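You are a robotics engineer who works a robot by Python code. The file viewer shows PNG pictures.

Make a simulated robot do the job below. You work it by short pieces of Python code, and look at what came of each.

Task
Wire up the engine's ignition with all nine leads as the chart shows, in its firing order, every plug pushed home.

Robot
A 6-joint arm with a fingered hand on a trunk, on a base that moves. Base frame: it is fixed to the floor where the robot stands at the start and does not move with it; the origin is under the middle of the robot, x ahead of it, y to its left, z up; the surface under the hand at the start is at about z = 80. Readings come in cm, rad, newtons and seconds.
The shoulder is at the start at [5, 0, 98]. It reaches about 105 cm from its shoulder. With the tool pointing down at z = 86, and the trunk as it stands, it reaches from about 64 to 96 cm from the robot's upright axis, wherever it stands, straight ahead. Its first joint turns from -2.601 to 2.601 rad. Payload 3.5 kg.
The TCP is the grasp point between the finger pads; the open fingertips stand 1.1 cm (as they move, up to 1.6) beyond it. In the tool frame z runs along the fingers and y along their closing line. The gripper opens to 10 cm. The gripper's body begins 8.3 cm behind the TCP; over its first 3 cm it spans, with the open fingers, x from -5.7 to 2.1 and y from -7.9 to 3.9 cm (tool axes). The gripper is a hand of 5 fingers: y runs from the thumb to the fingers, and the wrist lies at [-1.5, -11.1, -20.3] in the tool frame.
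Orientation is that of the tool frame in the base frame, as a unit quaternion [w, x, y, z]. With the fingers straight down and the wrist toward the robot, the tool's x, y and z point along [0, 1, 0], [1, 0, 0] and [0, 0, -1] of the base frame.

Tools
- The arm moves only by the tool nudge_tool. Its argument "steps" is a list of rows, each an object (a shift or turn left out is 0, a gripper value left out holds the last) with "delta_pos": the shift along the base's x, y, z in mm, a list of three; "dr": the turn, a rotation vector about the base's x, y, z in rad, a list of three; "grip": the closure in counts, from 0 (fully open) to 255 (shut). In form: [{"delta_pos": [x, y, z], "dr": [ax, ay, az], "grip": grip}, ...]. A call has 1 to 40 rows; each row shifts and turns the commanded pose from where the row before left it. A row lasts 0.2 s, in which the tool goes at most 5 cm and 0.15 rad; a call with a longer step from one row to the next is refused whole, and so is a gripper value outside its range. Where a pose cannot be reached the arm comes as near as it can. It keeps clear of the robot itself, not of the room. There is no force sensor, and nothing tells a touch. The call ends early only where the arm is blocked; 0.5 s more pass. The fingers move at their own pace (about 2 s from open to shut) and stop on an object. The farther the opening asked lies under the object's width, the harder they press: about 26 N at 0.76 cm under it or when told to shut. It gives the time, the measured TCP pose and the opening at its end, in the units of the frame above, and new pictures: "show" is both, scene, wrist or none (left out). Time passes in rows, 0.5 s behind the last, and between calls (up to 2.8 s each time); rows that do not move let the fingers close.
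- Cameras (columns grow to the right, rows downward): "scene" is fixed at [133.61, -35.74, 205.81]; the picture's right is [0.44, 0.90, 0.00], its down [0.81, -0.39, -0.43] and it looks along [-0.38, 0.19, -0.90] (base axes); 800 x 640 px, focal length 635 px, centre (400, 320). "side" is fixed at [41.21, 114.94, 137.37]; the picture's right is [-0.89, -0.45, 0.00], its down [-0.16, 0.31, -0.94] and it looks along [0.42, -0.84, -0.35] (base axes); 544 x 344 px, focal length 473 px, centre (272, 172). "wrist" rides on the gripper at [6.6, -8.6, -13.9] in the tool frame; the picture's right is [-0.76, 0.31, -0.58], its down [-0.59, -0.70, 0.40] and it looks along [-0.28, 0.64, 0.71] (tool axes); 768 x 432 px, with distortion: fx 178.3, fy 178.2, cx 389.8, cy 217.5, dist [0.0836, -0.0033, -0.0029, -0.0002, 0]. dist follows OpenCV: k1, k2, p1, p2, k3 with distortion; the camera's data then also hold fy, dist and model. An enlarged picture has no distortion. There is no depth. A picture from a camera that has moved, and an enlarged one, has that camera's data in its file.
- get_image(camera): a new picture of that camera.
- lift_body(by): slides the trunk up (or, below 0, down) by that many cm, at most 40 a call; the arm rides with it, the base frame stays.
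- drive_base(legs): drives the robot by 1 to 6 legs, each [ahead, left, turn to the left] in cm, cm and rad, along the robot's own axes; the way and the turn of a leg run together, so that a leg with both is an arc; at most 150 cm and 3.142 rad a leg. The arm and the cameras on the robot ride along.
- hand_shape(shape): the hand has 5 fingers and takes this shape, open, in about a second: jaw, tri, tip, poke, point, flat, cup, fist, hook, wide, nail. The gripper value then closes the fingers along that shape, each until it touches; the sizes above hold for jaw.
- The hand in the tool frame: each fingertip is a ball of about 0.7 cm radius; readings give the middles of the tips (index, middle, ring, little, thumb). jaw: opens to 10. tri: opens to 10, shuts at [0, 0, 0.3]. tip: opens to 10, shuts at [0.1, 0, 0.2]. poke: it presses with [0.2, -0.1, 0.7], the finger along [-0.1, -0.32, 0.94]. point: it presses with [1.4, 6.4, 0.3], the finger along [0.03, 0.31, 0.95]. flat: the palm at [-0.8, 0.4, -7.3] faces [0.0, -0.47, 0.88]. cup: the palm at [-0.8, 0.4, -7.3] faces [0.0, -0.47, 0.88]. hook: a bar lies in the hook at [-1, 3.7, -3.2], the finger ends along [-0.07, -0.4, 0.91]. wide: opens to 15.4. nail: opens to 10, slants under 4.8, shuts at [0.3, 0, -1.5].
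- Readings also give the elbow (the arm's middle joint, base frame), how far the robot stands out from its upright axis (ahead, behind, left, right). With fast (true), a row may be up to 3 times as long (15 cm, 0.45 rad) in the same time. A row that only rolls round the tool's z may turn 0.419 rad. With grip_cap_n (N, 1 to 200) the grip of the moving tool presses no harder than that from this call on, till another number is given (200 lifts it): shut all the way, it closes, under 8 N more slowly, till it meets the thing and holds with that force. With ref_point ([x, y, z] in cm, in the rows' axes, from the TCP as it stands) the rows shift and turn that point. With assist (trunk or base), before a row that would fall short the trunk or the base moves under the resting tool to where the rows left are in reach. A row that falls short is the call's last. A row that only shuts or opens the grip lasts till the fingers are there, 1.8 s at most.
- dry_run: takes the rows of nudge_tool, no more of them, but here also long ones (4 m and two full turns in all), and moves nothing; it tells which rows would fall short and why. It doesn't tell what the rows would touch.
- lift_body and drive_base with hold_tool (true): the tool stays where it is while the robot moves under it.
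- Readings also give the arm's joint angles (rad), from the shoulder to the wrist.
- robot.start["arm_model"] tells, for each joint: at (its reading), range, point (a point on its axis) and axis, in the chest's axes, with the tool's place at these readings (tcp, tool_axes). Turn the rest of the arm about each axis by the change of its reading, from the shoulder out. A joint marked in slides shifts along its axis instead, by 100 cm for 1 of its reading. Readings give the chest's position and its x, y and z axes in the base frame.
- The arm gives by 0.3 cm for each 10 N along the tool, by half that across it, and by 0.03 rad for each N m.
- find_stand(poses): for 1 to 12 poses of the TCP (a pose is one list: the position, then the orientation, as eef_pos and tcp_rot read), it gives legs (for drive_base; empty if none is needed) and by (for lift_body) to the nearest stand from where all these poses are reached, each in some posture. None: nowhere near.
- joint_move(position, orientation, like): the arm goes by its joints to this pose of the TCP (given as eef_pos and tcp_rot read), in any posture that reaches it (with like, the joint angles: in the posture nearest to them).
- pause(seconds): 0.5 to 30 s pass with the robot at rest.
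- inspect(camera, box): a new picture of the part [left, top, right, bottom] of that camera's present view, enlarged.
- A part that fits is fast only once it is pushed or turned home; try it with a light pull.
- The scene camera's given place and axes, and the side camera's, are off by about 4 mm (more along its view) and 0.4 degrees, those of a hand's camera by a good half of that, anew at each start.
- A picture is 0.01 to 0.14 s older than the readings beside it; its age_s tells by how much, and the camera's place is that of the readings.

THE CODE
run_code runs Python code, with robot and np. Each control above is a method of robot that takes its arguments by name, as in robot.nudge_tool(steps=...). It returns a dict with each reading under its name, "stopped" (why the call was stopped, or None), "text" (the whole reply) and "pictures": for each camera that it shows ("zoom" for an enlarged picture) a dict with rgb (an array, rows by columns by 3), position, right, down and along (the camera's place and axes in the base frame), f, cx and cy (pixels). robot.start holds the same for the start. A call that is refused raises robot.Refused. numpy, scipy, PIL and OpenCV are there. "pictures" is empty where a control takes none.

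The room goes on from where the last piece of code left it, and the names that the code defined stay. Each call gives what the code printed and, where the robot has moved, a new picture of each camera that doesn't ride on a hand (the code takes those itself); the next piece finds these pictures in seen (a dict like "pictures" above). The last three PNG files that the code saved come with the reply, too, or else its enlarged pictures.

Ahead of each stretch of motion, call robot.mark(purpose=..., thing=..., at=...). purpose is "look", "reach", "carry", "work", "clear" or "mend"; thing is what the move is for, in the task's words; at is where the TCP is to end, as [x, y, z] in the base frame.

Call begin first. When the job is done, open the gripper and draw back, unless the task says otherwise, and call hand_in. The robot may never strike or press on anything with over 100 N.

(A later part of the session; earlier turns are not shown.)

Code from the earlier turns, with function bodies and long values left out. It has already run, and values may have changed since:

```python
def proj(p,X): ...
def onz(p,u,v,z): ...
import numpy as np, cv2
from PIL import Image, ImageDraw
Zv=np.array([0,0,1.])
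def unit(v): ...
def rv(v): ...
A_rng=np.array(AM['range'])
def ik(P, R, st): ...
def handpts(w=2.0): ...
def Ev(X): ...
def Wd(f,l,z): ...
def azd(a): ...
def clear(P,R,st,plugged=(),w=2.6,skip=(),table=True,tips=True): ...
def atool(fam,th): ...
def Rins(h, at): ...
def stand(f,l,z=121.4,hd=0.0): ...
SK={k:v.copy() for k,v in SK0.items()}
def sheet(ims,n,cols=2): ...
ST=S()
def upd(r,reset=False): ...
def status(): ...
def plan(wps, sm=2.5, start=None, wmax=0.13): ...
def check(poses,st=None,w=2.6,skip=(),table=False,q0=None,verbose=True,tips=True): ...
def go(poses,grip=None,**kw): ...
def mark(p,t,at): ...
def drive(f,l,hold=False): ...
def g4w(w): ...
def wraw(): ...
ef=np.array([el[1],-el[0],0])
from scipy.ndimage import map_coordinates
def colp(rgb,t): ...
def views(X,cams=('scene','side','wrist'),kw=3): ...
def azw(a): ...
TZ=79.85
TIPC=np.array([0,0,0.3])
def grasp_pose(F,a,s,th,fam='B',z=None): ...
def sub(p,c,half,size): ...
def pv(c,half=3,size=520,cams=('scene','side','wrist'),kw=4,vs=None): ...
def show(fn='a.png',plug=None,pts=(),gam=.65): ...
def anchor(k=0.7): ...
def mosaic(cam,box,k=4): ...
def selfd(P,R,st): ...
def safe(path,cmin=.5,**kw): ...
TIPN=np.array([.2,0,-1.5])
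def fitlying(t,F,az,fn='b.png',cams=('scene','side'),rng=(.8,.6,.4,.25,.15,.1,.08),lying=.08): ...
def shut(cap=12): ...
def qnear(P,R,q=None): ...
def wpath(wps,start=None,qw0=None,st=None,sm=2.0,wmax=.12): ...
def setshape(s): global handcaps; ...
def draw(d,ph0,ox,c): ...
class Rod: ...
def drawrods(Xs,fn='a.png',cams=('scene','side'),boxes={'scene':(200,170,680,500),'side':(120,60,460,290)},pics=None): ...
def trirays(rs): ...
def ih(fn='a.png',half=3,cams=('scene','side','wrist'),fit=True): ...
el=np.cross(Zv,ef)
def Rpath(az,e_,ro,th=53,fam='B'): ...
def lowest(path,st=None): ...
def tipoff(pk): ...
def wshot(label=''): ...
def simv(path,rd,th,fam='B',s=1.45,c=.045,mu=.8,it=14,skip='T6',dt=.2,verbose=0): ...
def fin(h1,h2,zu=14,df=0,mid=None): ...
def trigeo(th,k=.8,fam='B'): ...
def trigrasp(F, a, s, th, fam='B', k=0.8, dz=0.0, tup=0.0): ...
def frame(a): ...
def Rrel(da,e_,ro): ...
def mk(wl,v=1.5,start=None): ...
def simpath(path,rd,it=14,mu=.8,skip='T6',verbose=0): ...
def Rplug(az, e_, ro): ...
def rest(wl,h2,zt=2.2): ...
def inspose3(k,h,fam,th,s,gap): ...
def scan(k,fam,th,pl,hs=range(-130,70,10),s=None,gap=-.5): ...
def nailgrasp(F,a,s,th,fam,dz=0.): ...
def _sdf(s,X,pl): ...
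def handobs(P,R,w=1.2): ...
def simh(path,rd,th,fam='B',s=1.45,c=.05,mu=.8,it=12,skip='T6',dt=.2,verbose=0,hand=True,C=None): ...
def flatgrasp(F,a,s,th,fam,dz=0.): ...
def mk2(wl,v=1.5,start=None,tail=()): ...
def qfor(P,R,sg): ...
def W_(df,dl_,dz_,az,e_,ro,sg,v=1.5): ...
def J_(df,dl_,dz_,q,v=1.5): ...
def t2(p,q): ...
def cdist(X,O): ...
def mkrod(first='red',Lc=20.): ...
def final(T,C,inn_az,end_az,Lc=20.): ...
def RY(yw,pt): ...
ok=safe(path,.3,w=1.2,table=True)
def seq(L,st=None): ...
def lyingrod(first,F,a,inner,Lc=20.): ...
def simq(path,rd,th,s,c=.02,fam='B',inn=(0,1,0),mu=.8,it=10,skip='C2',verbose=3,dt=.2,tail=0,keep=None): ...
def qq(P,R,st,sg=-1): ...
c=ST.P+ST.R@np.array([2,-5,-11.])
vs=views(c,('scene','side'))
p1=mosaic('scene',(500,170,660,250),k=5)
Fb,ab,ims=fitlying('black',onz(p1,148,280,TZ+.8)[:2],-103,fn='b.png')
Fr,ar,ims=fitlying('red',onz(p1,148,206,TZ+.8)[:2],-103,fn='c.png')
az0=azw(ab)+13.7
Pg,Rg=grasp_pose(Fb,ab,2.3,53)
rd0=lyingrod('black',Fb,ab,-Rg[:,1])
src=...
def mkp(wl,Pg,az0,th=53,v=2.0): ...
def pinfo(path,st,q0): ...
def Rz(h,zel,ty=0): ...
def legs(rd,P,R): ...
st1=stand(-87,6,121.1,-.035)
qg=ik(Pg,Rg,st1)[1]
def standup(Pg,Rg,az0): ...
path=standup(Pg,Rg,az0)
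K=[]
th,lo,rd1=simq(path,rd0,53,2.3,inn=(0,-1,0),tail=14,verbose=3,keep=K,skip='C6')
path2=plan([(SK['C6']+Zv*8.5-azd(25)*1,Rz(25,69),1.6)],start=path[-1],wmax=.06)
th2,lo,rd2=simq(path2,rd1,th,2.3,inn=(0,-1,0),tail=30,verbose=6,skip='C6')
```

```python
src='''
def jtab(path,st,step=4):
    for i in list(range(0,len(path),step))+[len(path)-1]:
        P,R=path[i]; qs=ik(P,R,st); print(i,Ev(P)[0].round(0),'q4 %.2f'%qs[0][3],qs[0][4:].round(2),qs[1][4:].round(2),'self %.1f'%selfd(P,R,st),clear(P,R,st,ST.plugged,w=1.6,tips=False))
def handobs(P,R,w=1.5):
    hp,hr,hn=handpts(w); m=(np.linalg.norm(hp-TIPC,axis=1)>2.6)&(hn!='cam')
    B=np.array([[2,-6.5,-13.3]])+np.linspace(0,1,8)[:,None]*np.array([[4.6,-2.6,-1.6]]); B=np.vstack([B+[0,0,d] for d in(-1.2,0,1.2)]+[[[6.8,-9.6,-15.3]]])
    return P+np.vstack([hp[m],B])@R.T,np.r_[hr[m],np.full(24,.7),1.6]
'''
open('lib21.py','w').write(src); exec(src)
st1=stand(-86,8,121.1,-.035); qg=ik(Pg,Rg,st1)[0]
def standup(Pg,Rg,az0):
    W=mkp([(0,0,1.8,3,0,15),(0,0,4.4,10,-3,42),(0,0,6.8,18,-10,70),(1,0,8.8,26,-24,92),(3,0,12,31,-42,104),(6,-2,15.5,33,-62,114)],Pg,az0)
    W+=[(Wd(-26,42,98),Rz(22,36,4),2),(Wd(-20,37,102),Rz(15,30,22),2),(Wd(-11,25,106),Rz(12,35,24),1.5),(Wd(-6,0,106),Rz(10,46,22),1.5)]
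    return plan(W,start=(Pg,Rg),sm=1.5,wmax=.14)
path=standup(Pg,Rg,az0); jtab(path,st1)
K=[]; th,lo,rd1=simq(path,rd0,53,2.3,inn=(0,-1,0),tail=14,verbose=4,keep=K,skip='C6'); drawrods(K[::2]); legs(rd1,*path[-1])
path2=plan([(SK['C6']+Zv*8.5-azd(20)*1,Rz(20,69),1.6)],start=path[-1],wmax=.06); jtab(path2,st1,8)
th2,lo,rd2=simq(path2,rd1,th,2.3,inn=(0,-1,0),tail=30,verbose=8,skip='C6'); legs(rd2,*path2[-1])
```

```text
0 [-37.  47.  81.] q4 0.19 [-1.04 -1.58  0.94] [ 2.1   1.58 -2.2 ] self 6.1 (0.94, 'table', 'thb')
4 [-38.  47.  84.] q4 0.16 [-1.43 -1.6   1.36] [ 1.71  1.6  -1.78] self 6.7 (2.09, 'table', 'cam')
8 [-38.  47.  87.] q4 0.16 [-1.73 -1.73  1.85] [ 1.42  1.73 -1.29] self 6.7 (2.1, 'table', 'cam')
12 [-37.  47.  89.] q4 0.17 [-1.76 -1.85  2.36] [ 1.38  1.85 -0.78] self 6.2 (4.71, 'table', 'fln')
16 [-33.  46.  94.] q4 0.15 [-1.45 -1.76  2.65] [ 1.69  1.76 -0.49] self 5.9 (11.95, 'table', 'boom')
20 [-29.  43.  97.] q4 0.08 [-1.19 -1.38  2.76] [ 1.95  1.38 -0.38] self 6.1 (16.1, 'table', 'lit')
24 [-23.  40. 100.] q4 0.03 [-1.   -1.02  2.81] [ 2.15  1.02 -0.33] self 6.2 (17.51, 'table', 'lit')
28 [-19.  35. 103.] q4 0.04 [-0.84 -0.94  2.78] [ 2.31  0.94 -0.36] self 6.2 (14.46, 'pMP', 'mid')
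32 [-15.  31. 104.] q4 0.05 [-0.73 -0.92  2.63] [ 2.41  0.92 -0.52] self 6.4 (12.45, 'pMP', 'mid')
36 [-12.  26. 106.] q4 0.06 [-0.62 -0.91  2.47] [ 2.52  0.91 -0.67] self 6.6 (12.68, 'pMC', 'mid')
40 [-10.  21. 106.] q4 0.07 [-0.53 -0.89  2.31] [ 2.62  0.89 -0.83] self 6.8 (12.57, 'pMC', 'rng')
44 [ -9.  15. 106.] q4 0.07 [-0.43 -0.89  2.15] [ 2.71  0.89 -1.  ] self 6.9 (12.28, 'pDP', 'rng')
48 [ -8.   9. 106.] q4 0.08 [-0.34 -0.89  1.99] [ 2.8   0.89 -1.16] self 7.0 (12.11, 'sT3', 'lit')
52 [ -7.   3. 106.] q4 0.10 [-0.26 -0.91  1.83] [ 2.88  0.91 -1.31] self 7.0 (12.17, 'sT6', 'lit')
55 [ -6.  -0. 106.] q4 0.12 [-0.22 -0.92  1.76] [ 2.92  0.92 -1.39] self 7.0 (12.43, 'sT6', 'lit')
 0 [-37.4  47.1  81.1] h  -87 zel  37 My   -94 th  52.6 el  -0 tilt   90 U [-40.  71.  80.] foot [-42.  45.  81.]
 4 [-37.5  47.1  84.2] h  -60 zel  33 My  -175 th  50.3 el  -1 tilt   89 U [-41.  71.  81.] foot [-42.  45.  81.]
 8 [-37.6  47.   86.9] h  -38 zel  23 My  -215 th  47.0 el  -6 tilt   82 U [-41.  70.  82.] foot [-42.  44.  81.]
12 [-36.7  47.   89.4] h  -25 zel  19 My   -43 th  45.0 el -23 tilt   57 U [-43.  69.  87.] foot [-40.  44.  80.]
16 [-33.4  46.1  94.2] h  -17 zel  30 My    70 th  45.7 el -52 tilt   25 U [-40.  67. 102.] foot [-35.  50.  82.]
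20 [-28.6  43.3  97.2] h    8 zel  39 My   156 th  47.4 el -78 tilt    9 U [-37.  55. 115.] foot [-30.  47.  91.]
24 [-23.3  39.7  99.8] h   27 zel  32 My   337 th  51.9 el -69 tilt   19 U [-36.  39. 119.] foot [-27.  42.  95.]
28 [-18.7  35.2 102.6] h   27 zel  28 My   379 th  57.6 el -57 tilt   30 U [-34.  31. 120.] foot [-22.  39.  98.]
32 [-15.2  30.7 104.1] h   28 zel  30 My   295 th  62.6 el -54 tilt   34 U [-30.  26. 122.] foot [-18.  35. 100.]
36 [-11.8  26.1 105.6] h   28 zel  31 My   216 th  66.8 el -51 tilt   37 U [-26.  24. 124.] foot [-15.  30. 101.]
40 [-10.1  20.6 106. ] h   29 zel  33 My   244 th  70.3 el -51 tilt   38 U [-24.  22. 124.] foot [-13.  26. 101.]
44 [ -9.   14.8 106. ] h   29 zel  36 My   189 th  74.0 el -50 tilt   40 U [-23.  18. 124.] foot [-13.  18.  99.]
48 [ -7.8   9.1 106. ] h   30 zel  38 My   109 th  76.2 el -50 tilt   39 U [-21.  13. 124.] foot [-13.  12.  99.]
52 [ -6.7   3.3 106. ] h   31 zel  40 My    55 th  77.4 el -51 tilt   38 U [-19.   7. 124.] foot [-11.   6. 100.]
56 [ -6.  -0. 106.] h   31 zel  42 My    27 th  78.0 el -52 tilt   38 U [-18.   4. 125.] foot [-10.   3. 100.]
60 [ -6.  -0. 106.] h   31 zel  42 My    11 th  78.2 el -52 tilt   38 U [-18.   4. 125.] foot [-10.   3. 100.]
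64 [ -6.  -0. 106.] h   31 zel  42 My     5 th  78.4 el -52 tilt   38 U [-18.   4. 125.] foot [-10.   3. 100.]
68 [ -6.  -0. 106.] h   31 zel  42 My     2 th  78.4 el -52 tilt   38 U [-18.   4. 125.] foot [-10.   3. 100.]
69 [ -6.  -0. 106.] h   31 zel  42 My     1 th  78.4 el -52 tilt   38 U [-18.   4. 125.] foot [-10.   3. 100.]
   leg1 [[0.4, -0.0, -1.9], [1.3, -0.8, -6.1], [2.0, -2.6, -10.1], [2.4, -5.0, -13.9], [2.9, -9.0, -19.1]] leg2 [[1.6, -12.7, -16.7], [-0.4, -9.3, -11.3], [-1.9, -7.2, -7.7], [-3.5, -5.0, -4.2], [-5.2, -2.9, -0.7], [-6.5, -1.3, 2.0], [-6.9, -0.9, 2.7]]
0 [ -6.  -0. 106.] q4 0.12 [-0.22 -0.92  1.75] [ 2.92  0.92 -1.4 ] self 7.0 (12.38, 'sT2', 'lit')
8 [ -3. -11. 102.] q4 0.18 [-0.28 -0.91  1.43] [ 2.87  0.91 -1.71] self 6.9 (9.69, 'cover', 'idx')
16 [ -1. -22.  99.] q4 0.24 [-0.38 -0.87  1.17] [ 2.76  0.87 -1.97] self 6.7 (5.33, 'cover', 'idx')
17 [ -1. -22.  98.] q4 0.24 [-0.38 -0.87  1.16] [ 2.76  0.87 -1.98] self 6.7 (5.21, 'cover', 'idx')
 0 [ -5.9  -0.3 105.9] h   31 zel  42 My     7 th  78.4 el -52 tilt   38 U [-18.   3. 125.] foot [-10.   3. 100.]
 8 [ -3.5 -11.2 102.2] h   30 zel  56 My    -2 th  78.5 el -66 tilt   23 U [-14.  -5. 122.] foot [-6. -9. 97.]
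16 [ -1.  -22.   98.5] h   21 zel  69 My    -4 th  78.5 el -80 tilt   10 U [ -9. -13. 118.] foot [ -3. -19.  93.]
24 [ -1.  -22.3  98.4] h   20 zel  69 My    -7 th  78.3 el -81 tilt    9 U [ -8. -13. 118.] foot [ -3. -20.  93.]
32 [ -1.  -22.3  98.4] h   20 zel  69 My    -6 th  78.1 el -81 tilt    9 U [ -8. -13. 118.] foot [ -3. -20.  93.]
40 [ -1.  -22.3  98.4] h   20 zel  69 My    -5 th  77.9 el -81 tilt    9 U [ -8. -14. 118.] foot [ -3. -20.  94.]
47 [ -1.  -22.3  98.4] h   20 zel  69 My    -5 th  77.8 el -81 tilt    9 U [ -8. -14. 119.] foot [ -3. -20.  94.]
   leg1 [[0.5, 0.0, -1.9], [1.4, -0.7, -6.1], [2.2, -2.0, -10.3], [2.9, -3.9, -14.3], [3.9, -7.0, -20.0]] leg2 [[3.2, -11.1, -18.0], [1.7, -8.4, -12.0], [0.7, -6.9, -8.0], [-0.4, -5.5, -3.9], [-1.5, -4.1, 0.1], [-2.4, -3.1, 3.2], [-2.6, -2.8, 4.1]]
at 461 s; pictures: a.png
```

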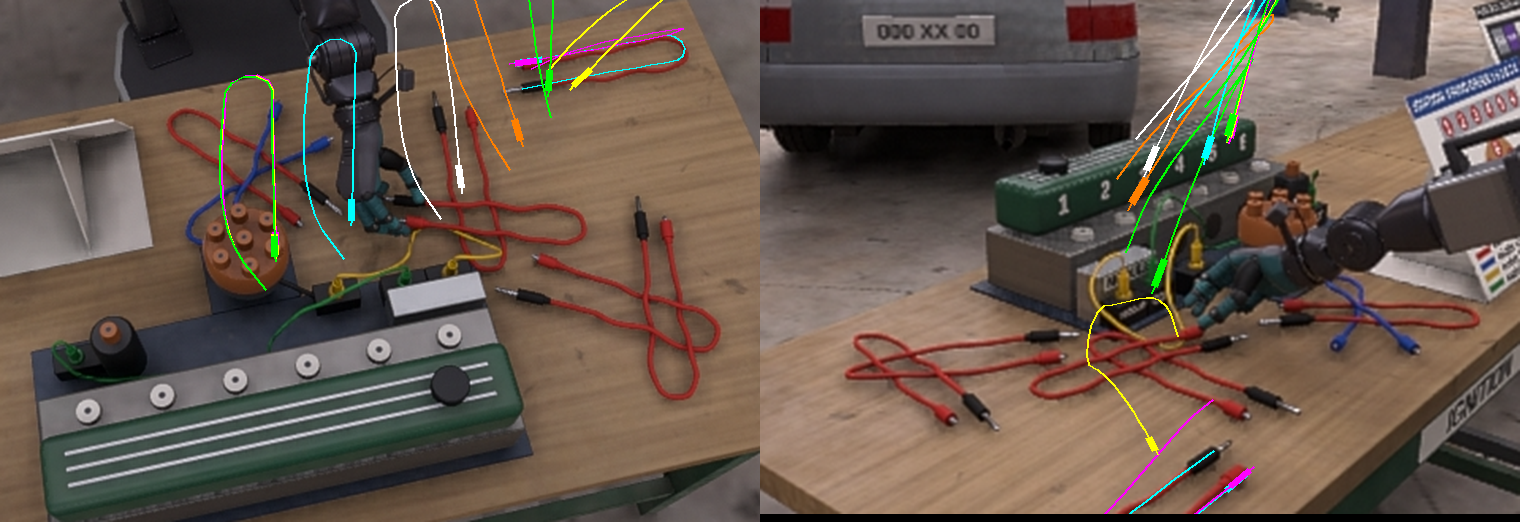

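```python
for ty in (0,10,22,35):
    R=Rz(10,46,ty); P=Wd(-6,0,106); at=atool('B',60); rd=mkrod('black'); rd.hand=None
    rd.settle(P+R@(TIPC+2.3*at),R@at,-R[:,1],(), 'C6',it=80,mu=0); print(ty,'y.Z',R[2,1].round(2),'M',(R.T@rd.M).round()); legs(rd,P,R)
print(rd.L.round(1),rd.m.round(1),rd.k.round())
```

```text
0 y.Z 0.0 M [-168.  298. -163.]
   leg1 [[1.1, -0.0, -1.6], [2.8, -0.4, -5.7], [4.0, -1.3, -9.9], [4.9, -2.5, -14.0], [6.1, -4.8, -20.2]] leg2 [[4.5, -8.9, -19.0], [2.1, -6.9, -13.2], [0.2, -5.7, -9.3], [-1.8, -4.6, -5.5], [-3.8, -3.6, -1.7], [-5.4, -2.8, 1.2], [-5.8, -2.6, 2.0]]
10 y.Z -0.17 M [  1. 316. -77.]
   leg1 [[1.1, -0.0, -1.6], [2.8, -0.1, -5.7], [4.0, -0.3, -10.0], [4.8, -0.7, -14.3], [6.0, -1.8, -20.8]] leg2 [[4.6, -6.0, -20.1], [2.2, -4.4, -14.1], [0.4, -3.3, -10.2], [-1.5, -2.3, -6.3], [-3.5, -1.2, -2.5], [-5.0, -0.4, 0.4], [-5.4, -0.2, 1.3]]
22 y.Z -0.37 M [208. 293.  36.]
   leg1 [[1.1, -0.0, -1.6], [2.9, 0.3, -5.7], [4.1, 0.9, -9.9], [5.1, 1.6, -14.2], [6.5, 2.0, -20.7]] leg2 [[5.3, -2.2, -20.7], [2.8, -1.2, -14.6], [0.9, -0.4, -10.7], [-1.0, 0.5, -6.8], [-3.0, 1.4, -2.9], [-4.5, 2.1, -0.0], [-5.0, 2.3, 0.8]]
35 y.Z -0.57 M [369. 230. 131.]
   leg1 [[1.1, 0.0, -1.6], [2.9, 0.7, -5.6], [4.4, 1.9, -9.6], [5.6, 3.3, -13.6], [7.5, 4.9, -19.8]] leg2 [[6.6, 0.8, -20.4], [3.8, 1.4, -14.4], [1.8, 2.2, -10.5], [-0.2, 3.0, -6.6], [-2.3, 4.0, -2.8], [-3.8, 4.7, 0.1], [-4.3, 4.9, 0.9]]
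[4.5 2.2 2.2 2.2 2.2 2.2 2.2 2.2 2.2 2.2 1.2 1.2 1.2 1.2 1.2 2.2 2.2 2.2 2.2 2.2 2.2 2.2 2.2 2.2 3.4 1. ] [0.  2.2 2.2 2.2 2.2 2.2 2.2 2.2 2.2 2.2 1.2 1.2 1.2 1.2 1.2 2.2 2.2 2.2 2.2 2.2 2.2 2.2 2.2 2.2 8.  1. ] [      0.    3600.    3600.    3600.    3600.    3600.    3600.    3600.    3600.    3600.    4667.    6635.    6635.    6635.    6635.    4667.    3600.
    3600.    3600.    3600.    3600.    3600.    3600.    3600.    3600. 1000000.]
at 461 s; pictures: none, as the robot has not moved
```

```python
src='''
from scipy.ndimage import distance_transform_edt
def ridge(p,t,uv,n=40,step=.5,z=None,r=.35):
    # follow the middle of a cable in one picture from uv[0] toward uv[1]; points on the plane z
    D=cv2.GaussianBlur(distance_transform_edt(colp(p['rgb'],t)>.5).astype(np.float32),(0,0),1.5); z=z or TZ+r
    q=np.array(uv[0],float); d=unit(np.array(uv[1],float)-q); X=onz(p,*q,z); sc=p['f']/((X-p['position'])@p['along']); out=[]
    for i in range(n):
        nn=np.array([-d[1],d[0]]); ts=np.arange(-.3*sc,.3*sc,.25); U=q+ts[:,None]*nn; v=map_coordinates(D,[U[:,1]-.5,U[:,0]-.5],order=1); w=np.clip(v-v.max()*.7,0,None)
        if w.sum()<=0: break
        q2=q+nn*(w@ts/w.sum())
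        if out: d=unit(unit(q2-prev)*1.3-d*.3)
        prev=q2; out.append(onz(p,*q2,z)); q=q2+d*step*sc
    return np.array(out)
def Rhang(h,pitch=90):
    # pitch 0: tool straight down, y toward the plugs (azimuth h+180); pitch 90: tool level toward h, y down
    H=azd(h); t=np.radians(pitch); z=-Zv*np.cos(t)+H*np.sin(t); y=-H*np.cos(t)-Zv*np.sin(t); return np.stack([np.cross(y,z),y,z],1)
'''
open('lib22.py','w').write(src); exec(src)
X1=ridge(p1,'red',[(255,262),(300,258)],n=95); E1=Ev(X1); i=E1[:,1].argmax(); print(len(X1),i); print(E1[i-8:i+9,:2].round(2).tolist())
print('edge',[Ev(onz(p1,u,v,TZ))[0].round(2) for u,v in [(671,0),(800,272)]])
im=Image.fromarray(p1['rgb']); d=ImageDraw.Draw(im); d.point([tuple(x) for x in proj(p1,X1)],fill=(0,255,255)); im.resize((1400,700),Image.LANCZOS).save('a.png')
print(A_rng.round(2).tolist())
setshape('nail'); st1=stand(-80,21,121.1,-.035); A=X1[i]
L=[(A+Zv*.3-Rhang(90,0)@TIPN,Rhang(90,0)),(Wd(-36,67,92),Rhang(88,35)),(Wd(-31,62,103),Rhang(80,65)),(Wd(-24,56,112),Rhang(70,85)),(Wd(-12,42,127),Rhang(50,90)),(Wd(-2,10,128),Rhang(30,90)),(Wd(1,-22,121),Rhang(25,90))]
seq(L,st1); print(ST.q)
```

```text
94 43
[[-36.52, 67.61], [-36.66, 68.15], [-36.81, 68.69], [-37.0, 69.22], [-37.3, 69.75], [-37.77, 70.2], [-38.38, 70.47], [-38.98, 70.55], [-39.56, 70.57], [-40.11, 70.47], [-40.58, 70.22], [-40.92, 69.84], [-41.19, 69.43], [-41.4, 68.97], [-41.6, 68.52], [-41.74, 68.03], [-41.82, 67.52]]
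edge [array([-47.95,  74.55,  79.85]), array([-31.77,  74.67,  79.85])]
[[-2.57, 2.57], [0.66, 2.41], [0.0, 0.0], [0.0, 0.33], [-2.86, 2.86], [-2.01, 2.01], [-3.0, 3.0]]
[-39.8  70.6  79. ] [-0.85  1.26  0.24] [-0.31 -1.83  2.63] [ 2.83  1.83 -0.51] self 5.8 (0.51, 'table', 'thb')
[-36.  67.  92.] [-0.65  1.46  0.09] [-0.02 -1.49  2.46] [ 3.12  1.49 -0.69] self 6.5 (11.85, 'table', 'mid')
[-31.  62. 103.] [-0.39  1.58  0.  ] [ 0.37 -1.25  2.27] [-2.78  1.25 -0.87] self 6.8 (20.12, 'table', 'idx')
[-24.  56. 112.] [-0.16  1.65 -0.02] [ 0.67 -1.13  2.15] [-2.47  1.13 -0.99] self 6.9 (27.33, 'table', 'idx')
[-12.  42. 127.] [0.09 1.9  0.04] [ 0.63 -1.21  2.37] [-2.51  1.21 -0.77] self 6.7 (32.34, 'pMP', 'idx')
[ -2.  10. 128.] [0.57 1.87 0.13] [ 0.71 -1.26  2.25] [-2.43  1.26 -0.89] self 6.8 (27.62, 'chart', 'boom')
[  1. -22. 121.] [0.93 1.71 0.29] [ 0.85 -1.34  1.93] [-2.29  1.34 -1.21] self 7.0 (17.9, 'chart', 'boom')
[ 0.11   1.115  0.     0.07  -0.089 -0.147  1.192]
at 461 s; pictures: a.png
```

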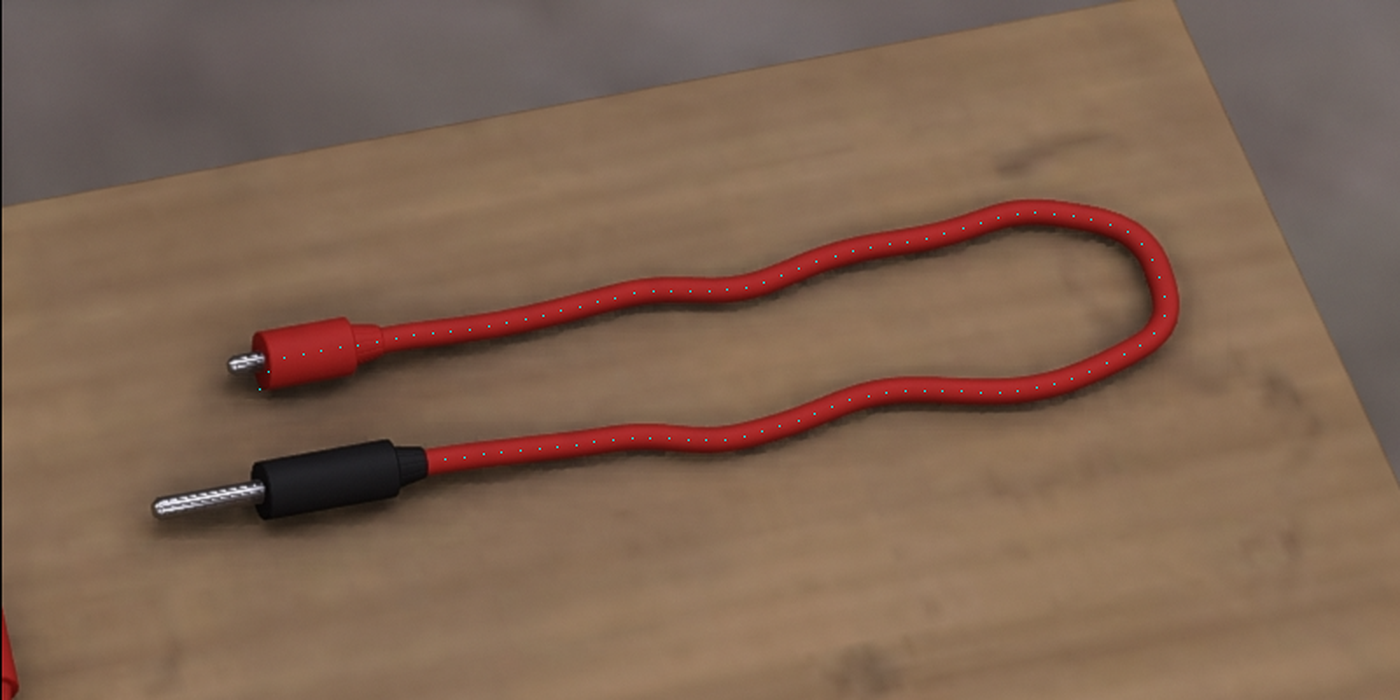

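```python
setshape('tri')
A=Wd(-39.3,70.56,TZ+.35); Rg=Rhang(90,0); stn=stand(-82,18,121.1,ST.st[2]); dv=np.array([stn[0]-ST.st[0],stn[1]-ST.st[1],0])
Pt=A+Zv*7-Rg@TIPN-dv; qt=ik(Pt,Rg,ST.st)[0]; print(Ev(Pt),qt)
P0=ST.Pc.copy(); qw=qnear(ST.Pc,ST.Rc)
path=wpath([(P0+Zv*5-ef*1+el*1,qw+[0,-.25,.1],2.0),(Wd(-30,40,93),(qw+qt[4:])/2+[0,-.1,0],3.5),(Pt,qt[4:],3.5)])
ok=safe(path,.5,w=4,table=True); print(ok)
if ok:
    mark('clear','red lead on the bench',path[3][0]); 
    mark('reach','bend of the red lead for cylinder 6',A-Rg@TIPN); go(path)
    drive(-82,18)
    r=robot.hand_shape(shape='nail'); upd(r); setshape('nail'); status()
```

```text
[[-49.895  64.612  85.7  ]] [-0.848  1.365  0.     0.258 -0.325 -1.925  2.594]
Traceback (most recent call last):
  File "code272", line 5, in <module>
    path=wpath([(P0+Zv*5-ef*1+el*1,qw+[0,-.25,.1],2.0),(Wd(-30,40,93),(qw+qt[4:])/2+[0,-.1,0],3.5),(Pt,qt[4:],3.5)])
                                   ~~^~~~~~~~~~~~
ValueError: operands could not be broadcast together with shapes (7,) (3,)
at 461 s; pictures: none, as the robot has not moved
```

```python
qw=qnear(ST.Pc,ST.Rc)[4:]
path=wpath([(P0+Zv*5-ef*1+el*1,qw+[0,-.25,.1],2.0),(Wd(-30,40,92),(qw+qt[4:])/2+[0,-.1,0],3.5),(Pt,qt[4:],3.5)])
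ok=safe(path,.5,w=4,table=True); print(ok)
if ok:
    mark('reach','bend of the red lead for cylinder 6',A-Rg@TIPN); go(path)
    drive(-82,18)
    r=robot.hand_shape(shape='nail'); upd(r); setshape('nail'); status()
```

```text
rows 20 clear (2.77, 'table', 'mid', 0) qmargin (np.float64(0.082), 19, array([-0.85,  1.36,  0.  ,  0.26, -0.32, -1.92,  2.59])) jump 0.13 qend [-0.85  1.36  0.    0.26 -0.32 -1.92  2.59]
   self 5.76
True
t 465.6 P [65.66 48.81 85.85] E [-49.644  64.422  85.85 ] err [ 0.199 -0.243  0.15 ] rerr [-0.003 -0.004 -0.002] w 3.97 stopped None
   q [-0.843  1.367  0.     0.258 -0.332 -1.925  2.592] stand [-92.57   12.226 121.1  ] -0.035 idx [0.74 2.66 0.36] thb [ 0.04 -2.81  0.26]
t 466.7 P [77.26 52.19 85.64] E [-39.158  70.423  85.64 ] err [0. 0. 0.] rerr [0. 0. 0.] w 3.97 stopped None
   q [-0.841  1.368  0.     0.257 -0.328 -1.923  2.59 ] stand [-81.626  18.08  121.1  ] -0.031 idx [0.74 2.66 0.36] thb [ 0.04 -2.81  0.26]
t 467.6 P [77.07 52.18 85.73] E [-39.34   70.369  85.73 ] err [-0.19 -0.01  0.09] rerr [ 0.001 -0.006  0.   ] w 9.96 stopped None
   q [-0.843  1.367  0.     0.258 -0.33  -1.923  2.592] stand [-82.008  17.957 121.14 ] -0.032 idx [ 0.14  5.46 -0.01] thb [ 0.03 -5.69  0.31]
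at 468 s; pictures: scene, side
```

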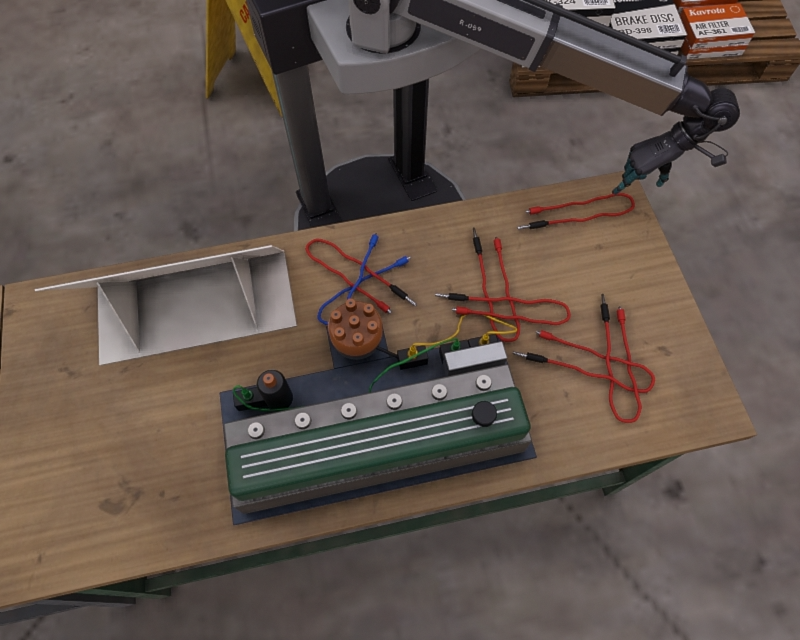

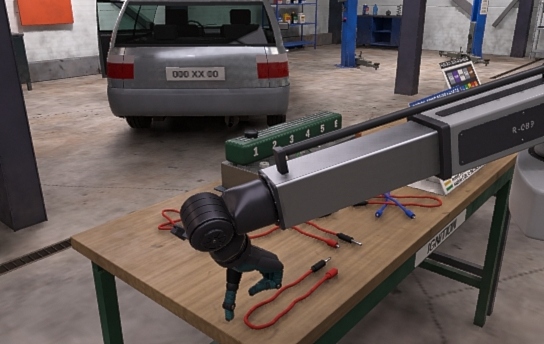

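```python
anchor()
Pg=np.array([A[0],A[1],TZ+.72])-Rg@TIPN
path=plan([(Pg+Zv*1.6,Rg,.55)],sm=1.5); print(len(path))
if safe(path,.3,w=2,table=True):
    go(path,grip=g4w(1.9)); anchor()
    print(ST.tips,(ST.P+ST.tips@ST.R.T)[[0,4]])
    pv(A+Zv*1,3,size=500); show('a.png',pts=list((ST.Pc+ST.tips@ST.Rc.T)[[0,4]])+[A])
```

```text
anchor: cam-tcp [ 0.015 -0.097  0.109] Pc [77.132 52.149 85.741]
11
rows 11 clear (1.56, 'table', 'thb', 10) qmargin (np.float64(0.088), 0, array([-0.84,  1.36,  0.  ,  0.26, -0.33, -1.92,  2.59])) jump 0.01 qend [-0.84  1.3   0.    0.27 -0.32 -1.86  2.62]
   self 5.77
t 470.3 P [76.87 52.29 80.77] E [-39.56   70.429  80.77 ] err [-0.089 -0.113  0.1  ] rerr [ 0.002 -0.     0.002] w 1.78 stopped None
   q [-0.845  1.302  0.     0.271 -0.316 -1.864  2.613] stand [-82.018  17.955 121.14 ] -0.032 idx [ 0.31  1.66 -1.39] thb [ 0.32 -1.66 -1.54]
anchor: cam-tcp [-0.    -0.025 -0.083] Pc [76.897 52.315 80.711]
[[ 0.31  1.66 -1.39]
 [-0.82 -1.2  -3.2 ]
 [-2.35 -1.71 -4.06]
 [-3.25 -1.46 -4.9 ]
 [ 0.32 -1.66 -1.54]] [[76.785 50.601 82.157]
 [77.567 53.827 82.313]]
at 470 s; pictures: scene, side, a.png
```

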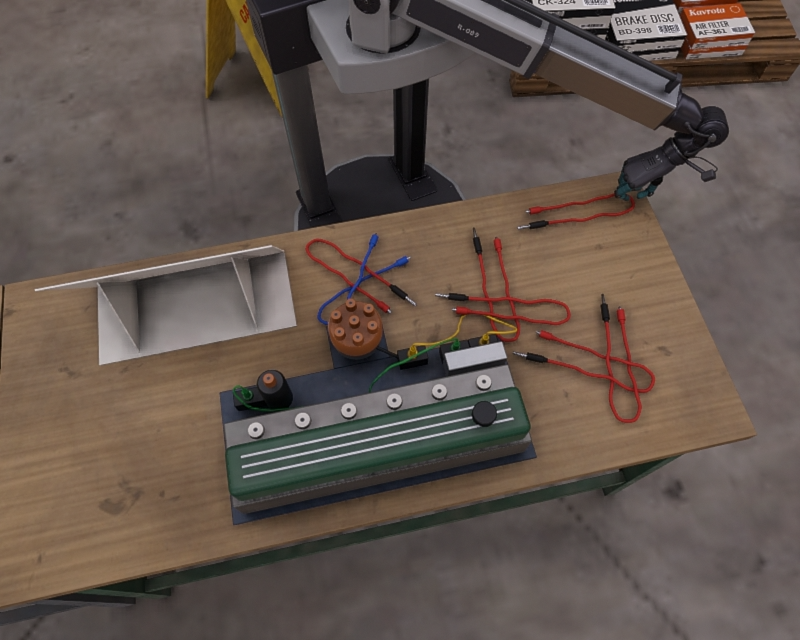

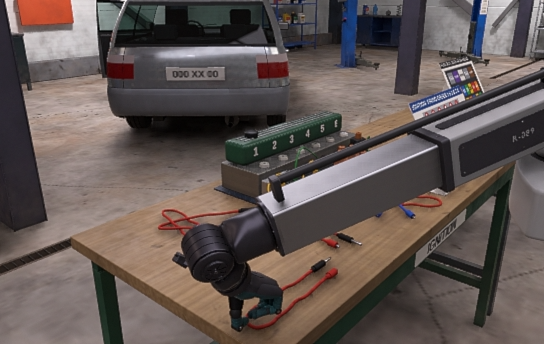

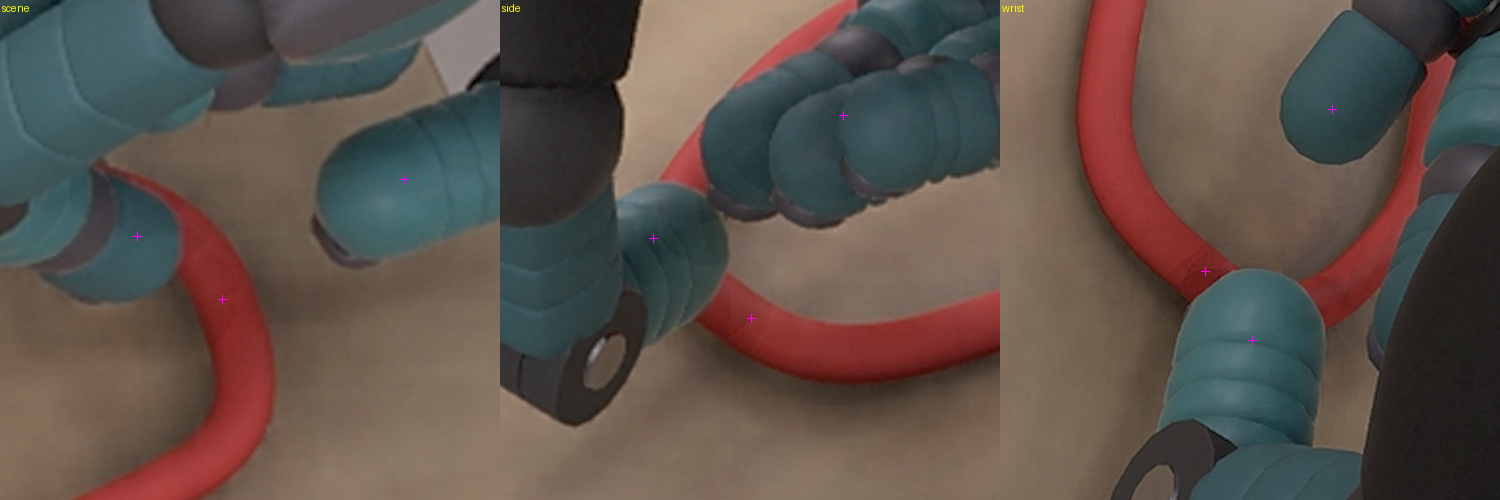

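```python
Rg2=Rhang(90,-2.0); mid=ST.tips[[0,4]].mean(0)
print((ST.tips[[0,4]]@Rg2.T)[:,2])
Pg=np.array([A[0],A[1],TZ+.52])-Rg2@mid
path=plan([(Pg,Rg2,.5)],sm=1.5); go(path); print((ST.P+ST.tips@ST.R.T)[[0,4]])
shut(6); print((ST.P+ST.tips@ST.R.T)[[0,4]])
pv(A+Zv*.3,2.2,size=500); show('a.png',pts=list((ST.P+ST.tips@ST.R.T)[[0,4]])+[A])
```

```text
[1.447 1.481]
t 472.0 P [76.72 52.47 79.2 ] E [-39.748  70.569  79.2  ] err [-0.115  0.09   0.294] rerr [ 0.    -0.002 -0.   ] w 2.01 stopped None
   q [-0.852  1.279  0.     0.283 -0.33  -1.876  2.623] stand [-82.076  17.683 121.11 ] -0.032 idx [ 0.26  1.56 -1.54] thb [ 0.24 -1.7  -1.56]
[[76.617 50.945 80.793]
 [77.361 54.118 80.702]]
t 473.1 P [76.67 52.62 79.24] E [-39.832  70.703  79.24 ] err [-0.165  0.24   0.334] rerr [ 0.003 -0.    -0.   ] w 0.3 stopped None
   q [-0.852  1.279  0.     0.283 -0.33  -1.874  2.623] stand [-82.081  17.703 121.11 ] -0.032 idx [ 0.53  0.78 -1.63] thb [ 0.13 -1.12 -1.56]
[[77.015 51.789 80.894]
 [77.071 53.727 80.763]]
at 473 s; pictures: scene, side, a.png
```

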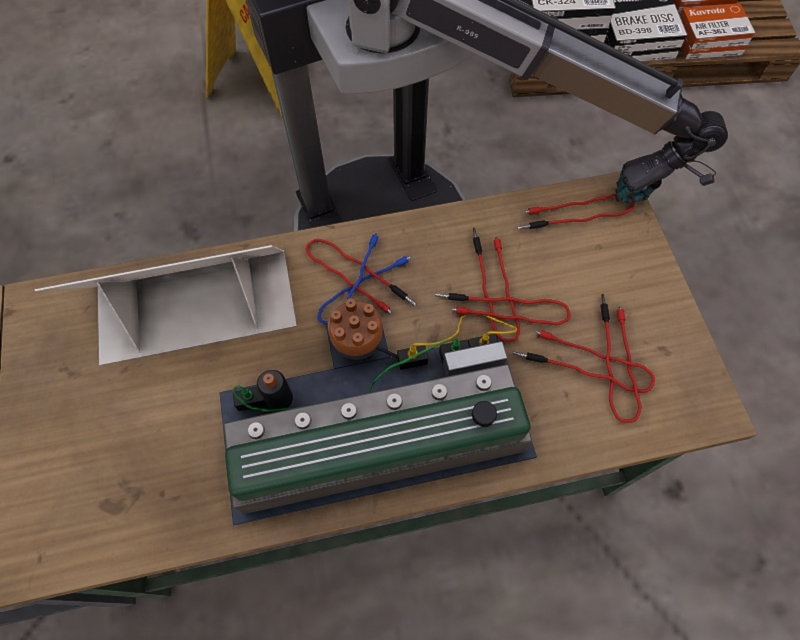

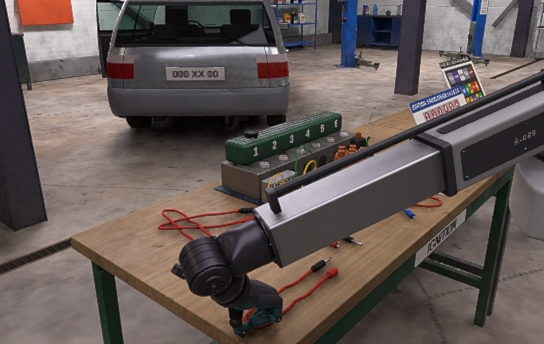

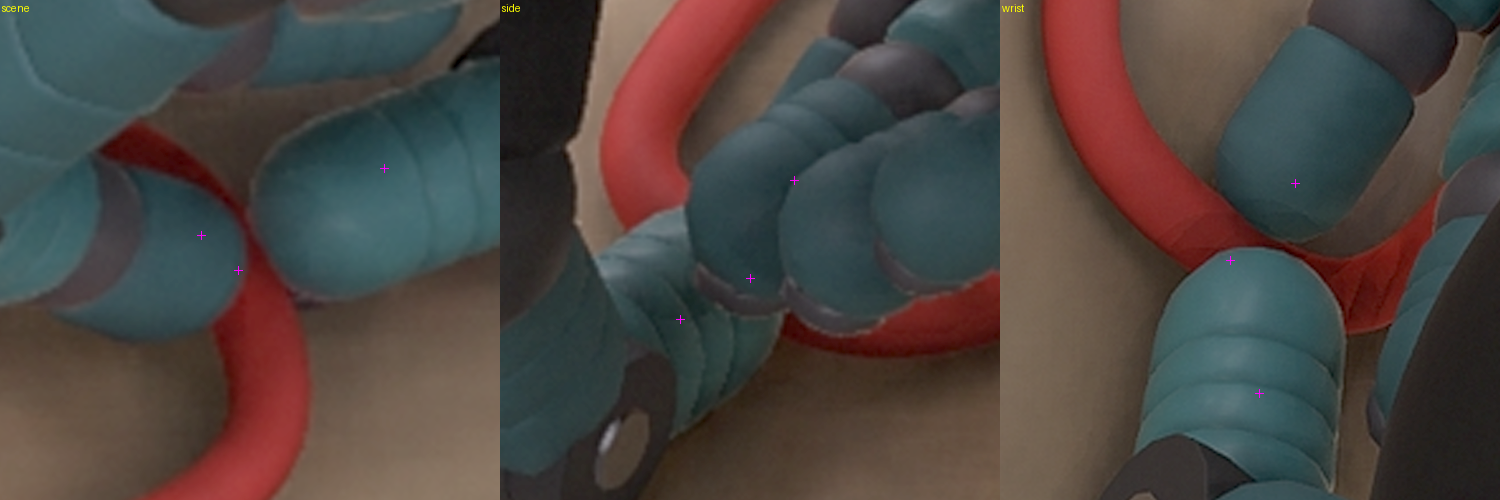

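```python
mark('carry','red lead to cylinder 6',SK['C6']+Zv*31)
go(plan([(ST.Pc+Zv*3.2,None,.8)],sm=1.0)); print((ST.P+ST.tips@ST.R.T)[[0,4]])
c=(ST.P+ST.tips@ST.R.T)[[0,4]].mean(0); pv(c-Zv*.5,2.6,size=500); show('a.png')
```

```text
t 474.8 P [76.73 52.5  82.17] E [-39.746  70.601  82.17 ] err [-0.105  0.12   0.064] rerr [ 0.001 -0.     0.002] w 0.08 stopped None
   q [-0.853  1.318  0.     0.274 -0.333 -1.913  2.611] stand [-82.091  17.875 120.97 ] -0.032 idx [ 0.57  0.68 -1.49] thb [ 0.3  -0.93 -1.61]
[[77.138 51.756 83.682]
 [77.251 53.388 83.747]]
at 475 s; pictures: scene, side, a.png
```

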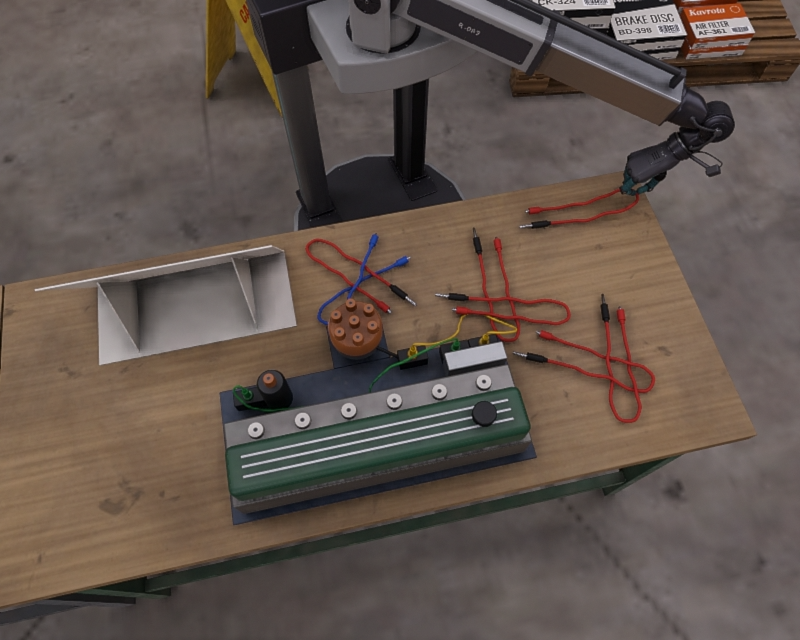

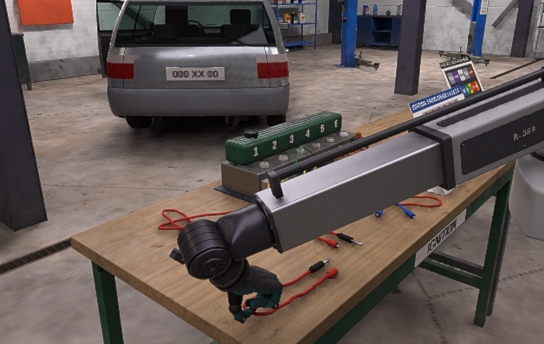

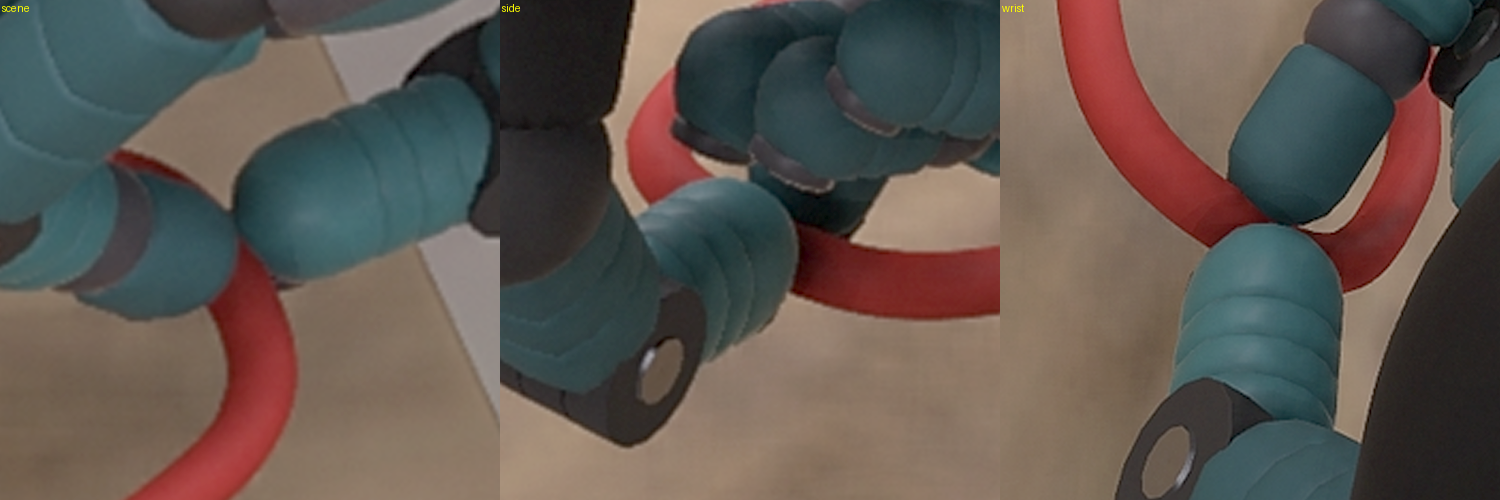

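```python
pv(c-Zv*.5,1.5,size=500,kw=6); show('a.png',gam=.5)
r=robot.pause(seconds=2); upd(r); status()
pv(c-Zv*.5,1.5,size=500,kw=6); show('b.png',gam=.5)
```

```text
t 476.8 P [76.73 52.49 82.13] E [-39.743  70.591  82.13 ] err [-0.105  0.11   0.024] rerr [ 0.001 -0.     0.002] w 0.08 stopped None
   q [-0.853  1.316  0.     0.274 -0.333 -1.911  2.611] stand [-82.094  17.885 120.97 ] -0.032 idx [ 0.57  0.68 -1.49] thb [ 0.3  -0.93 -1.61]
at 477 s; pictures: scene, side, a.png, b.png
```

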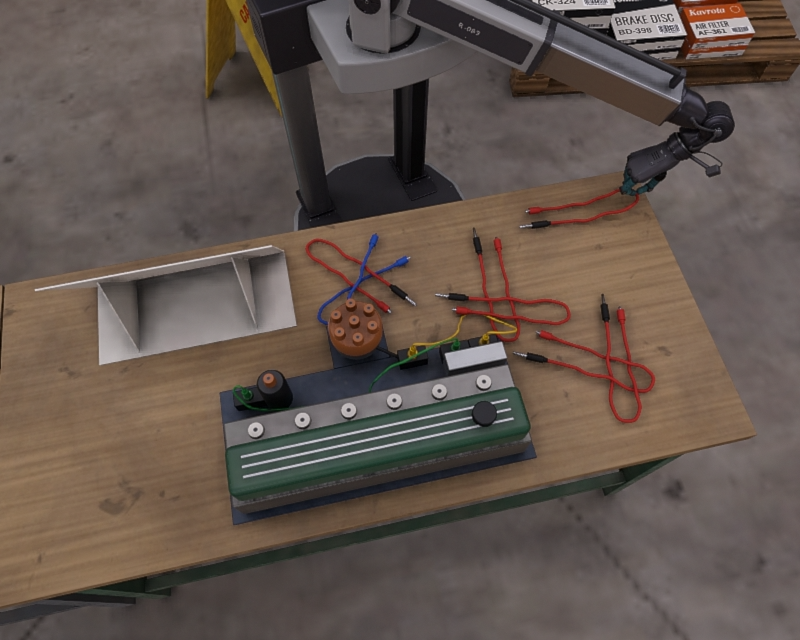

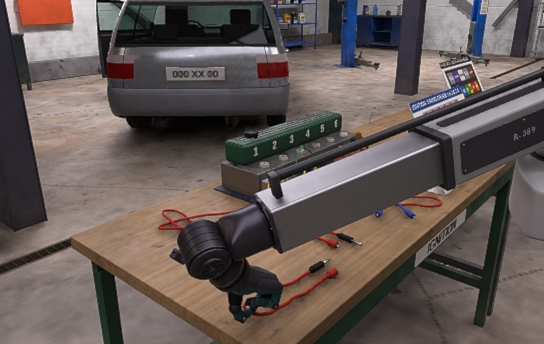

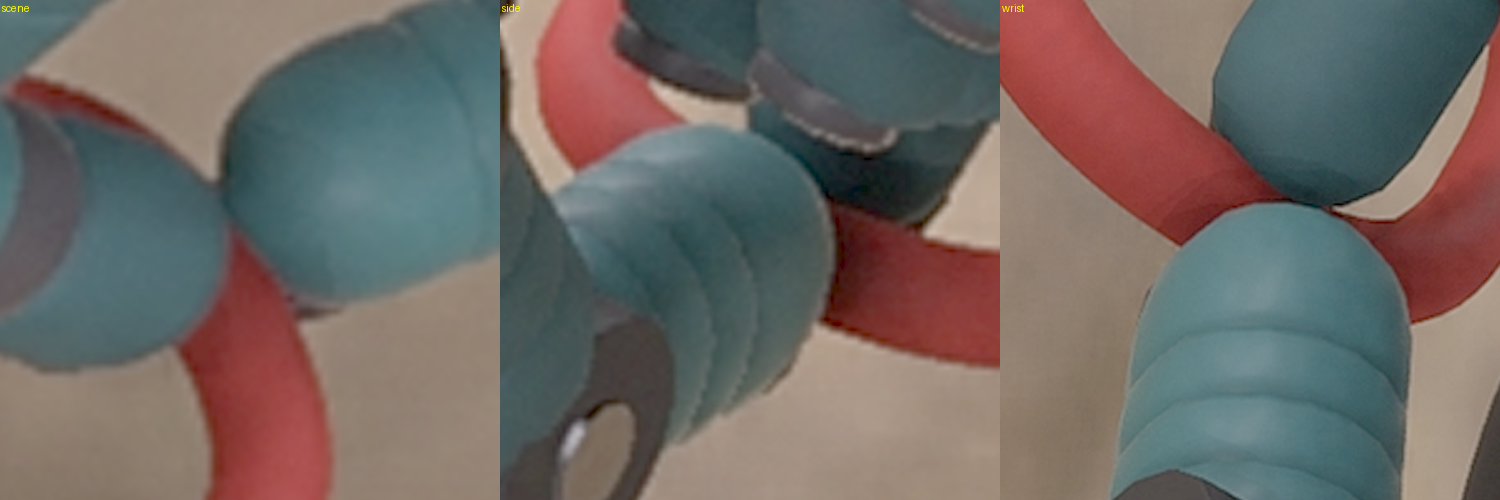

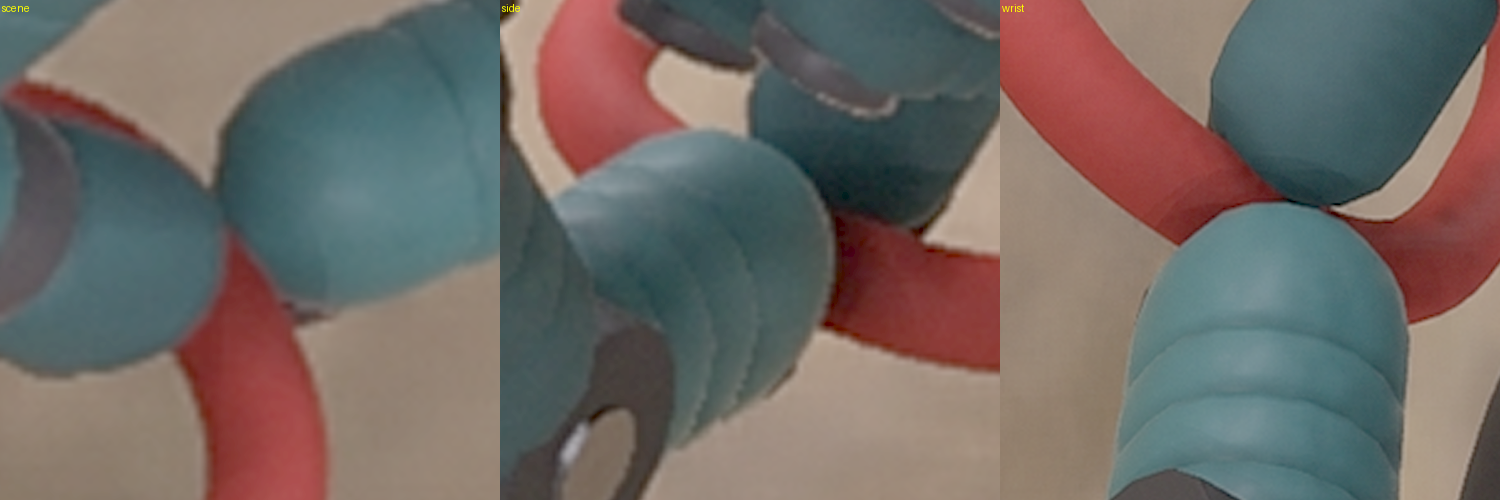

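```python
CU=np.array([.4,-.1,-.85])
def HP(f,l,z,h,p,v=2.0): R=Rhang(h,p); return (Wd(f,l,z)-R@CU,R,v)
path=plan([HP(-38.5,69,91,90,30),HP(-36,67.5,101,88,60),HP(-32,65,109,84,83),HP(-27,61,114.5,78,90)],sm=2.0,wmax=.09)
if safe(path,.5,w=1,table=True):
    go(path)
    c=ST.P+ST.R@CU; pv(c,2.2,size=500,kw=5); show('a.png',gam=.55)
    w=wraw(); Image.fromarray(w['rgb']).save('b.png')
```

```text
rows 24 clear (3.29, 'table', 'thb', 0) qmargin (np.float64(0.105), 19, array([-0.36,  1.62,  0.  ,  0.02,  0.69, -1.1 ,  2.12])) jump 0.08 qend [-0.28  1.66  0.    0.02  0.76 -1.1   2.11]
   self 5.78
t 481.9 P [ 86.74  41.25 114.48] E [-27.381  62.006 114.48 ] err [-0.14   0.128  0.08 ] rerr [-0.001  0.003  0.001] w 0.08 stopped None
   q [-0.286  1.662  0.     0.023  0.757 -1.096  2.115] stand [-81.977  17.697 121.04 ] -0.032 idx [ 0.57  0.68 -1.49] thb [ 0.3  -0.93 -1.61]
at 484 s; pictures: scene, side, a.png, b.png
```

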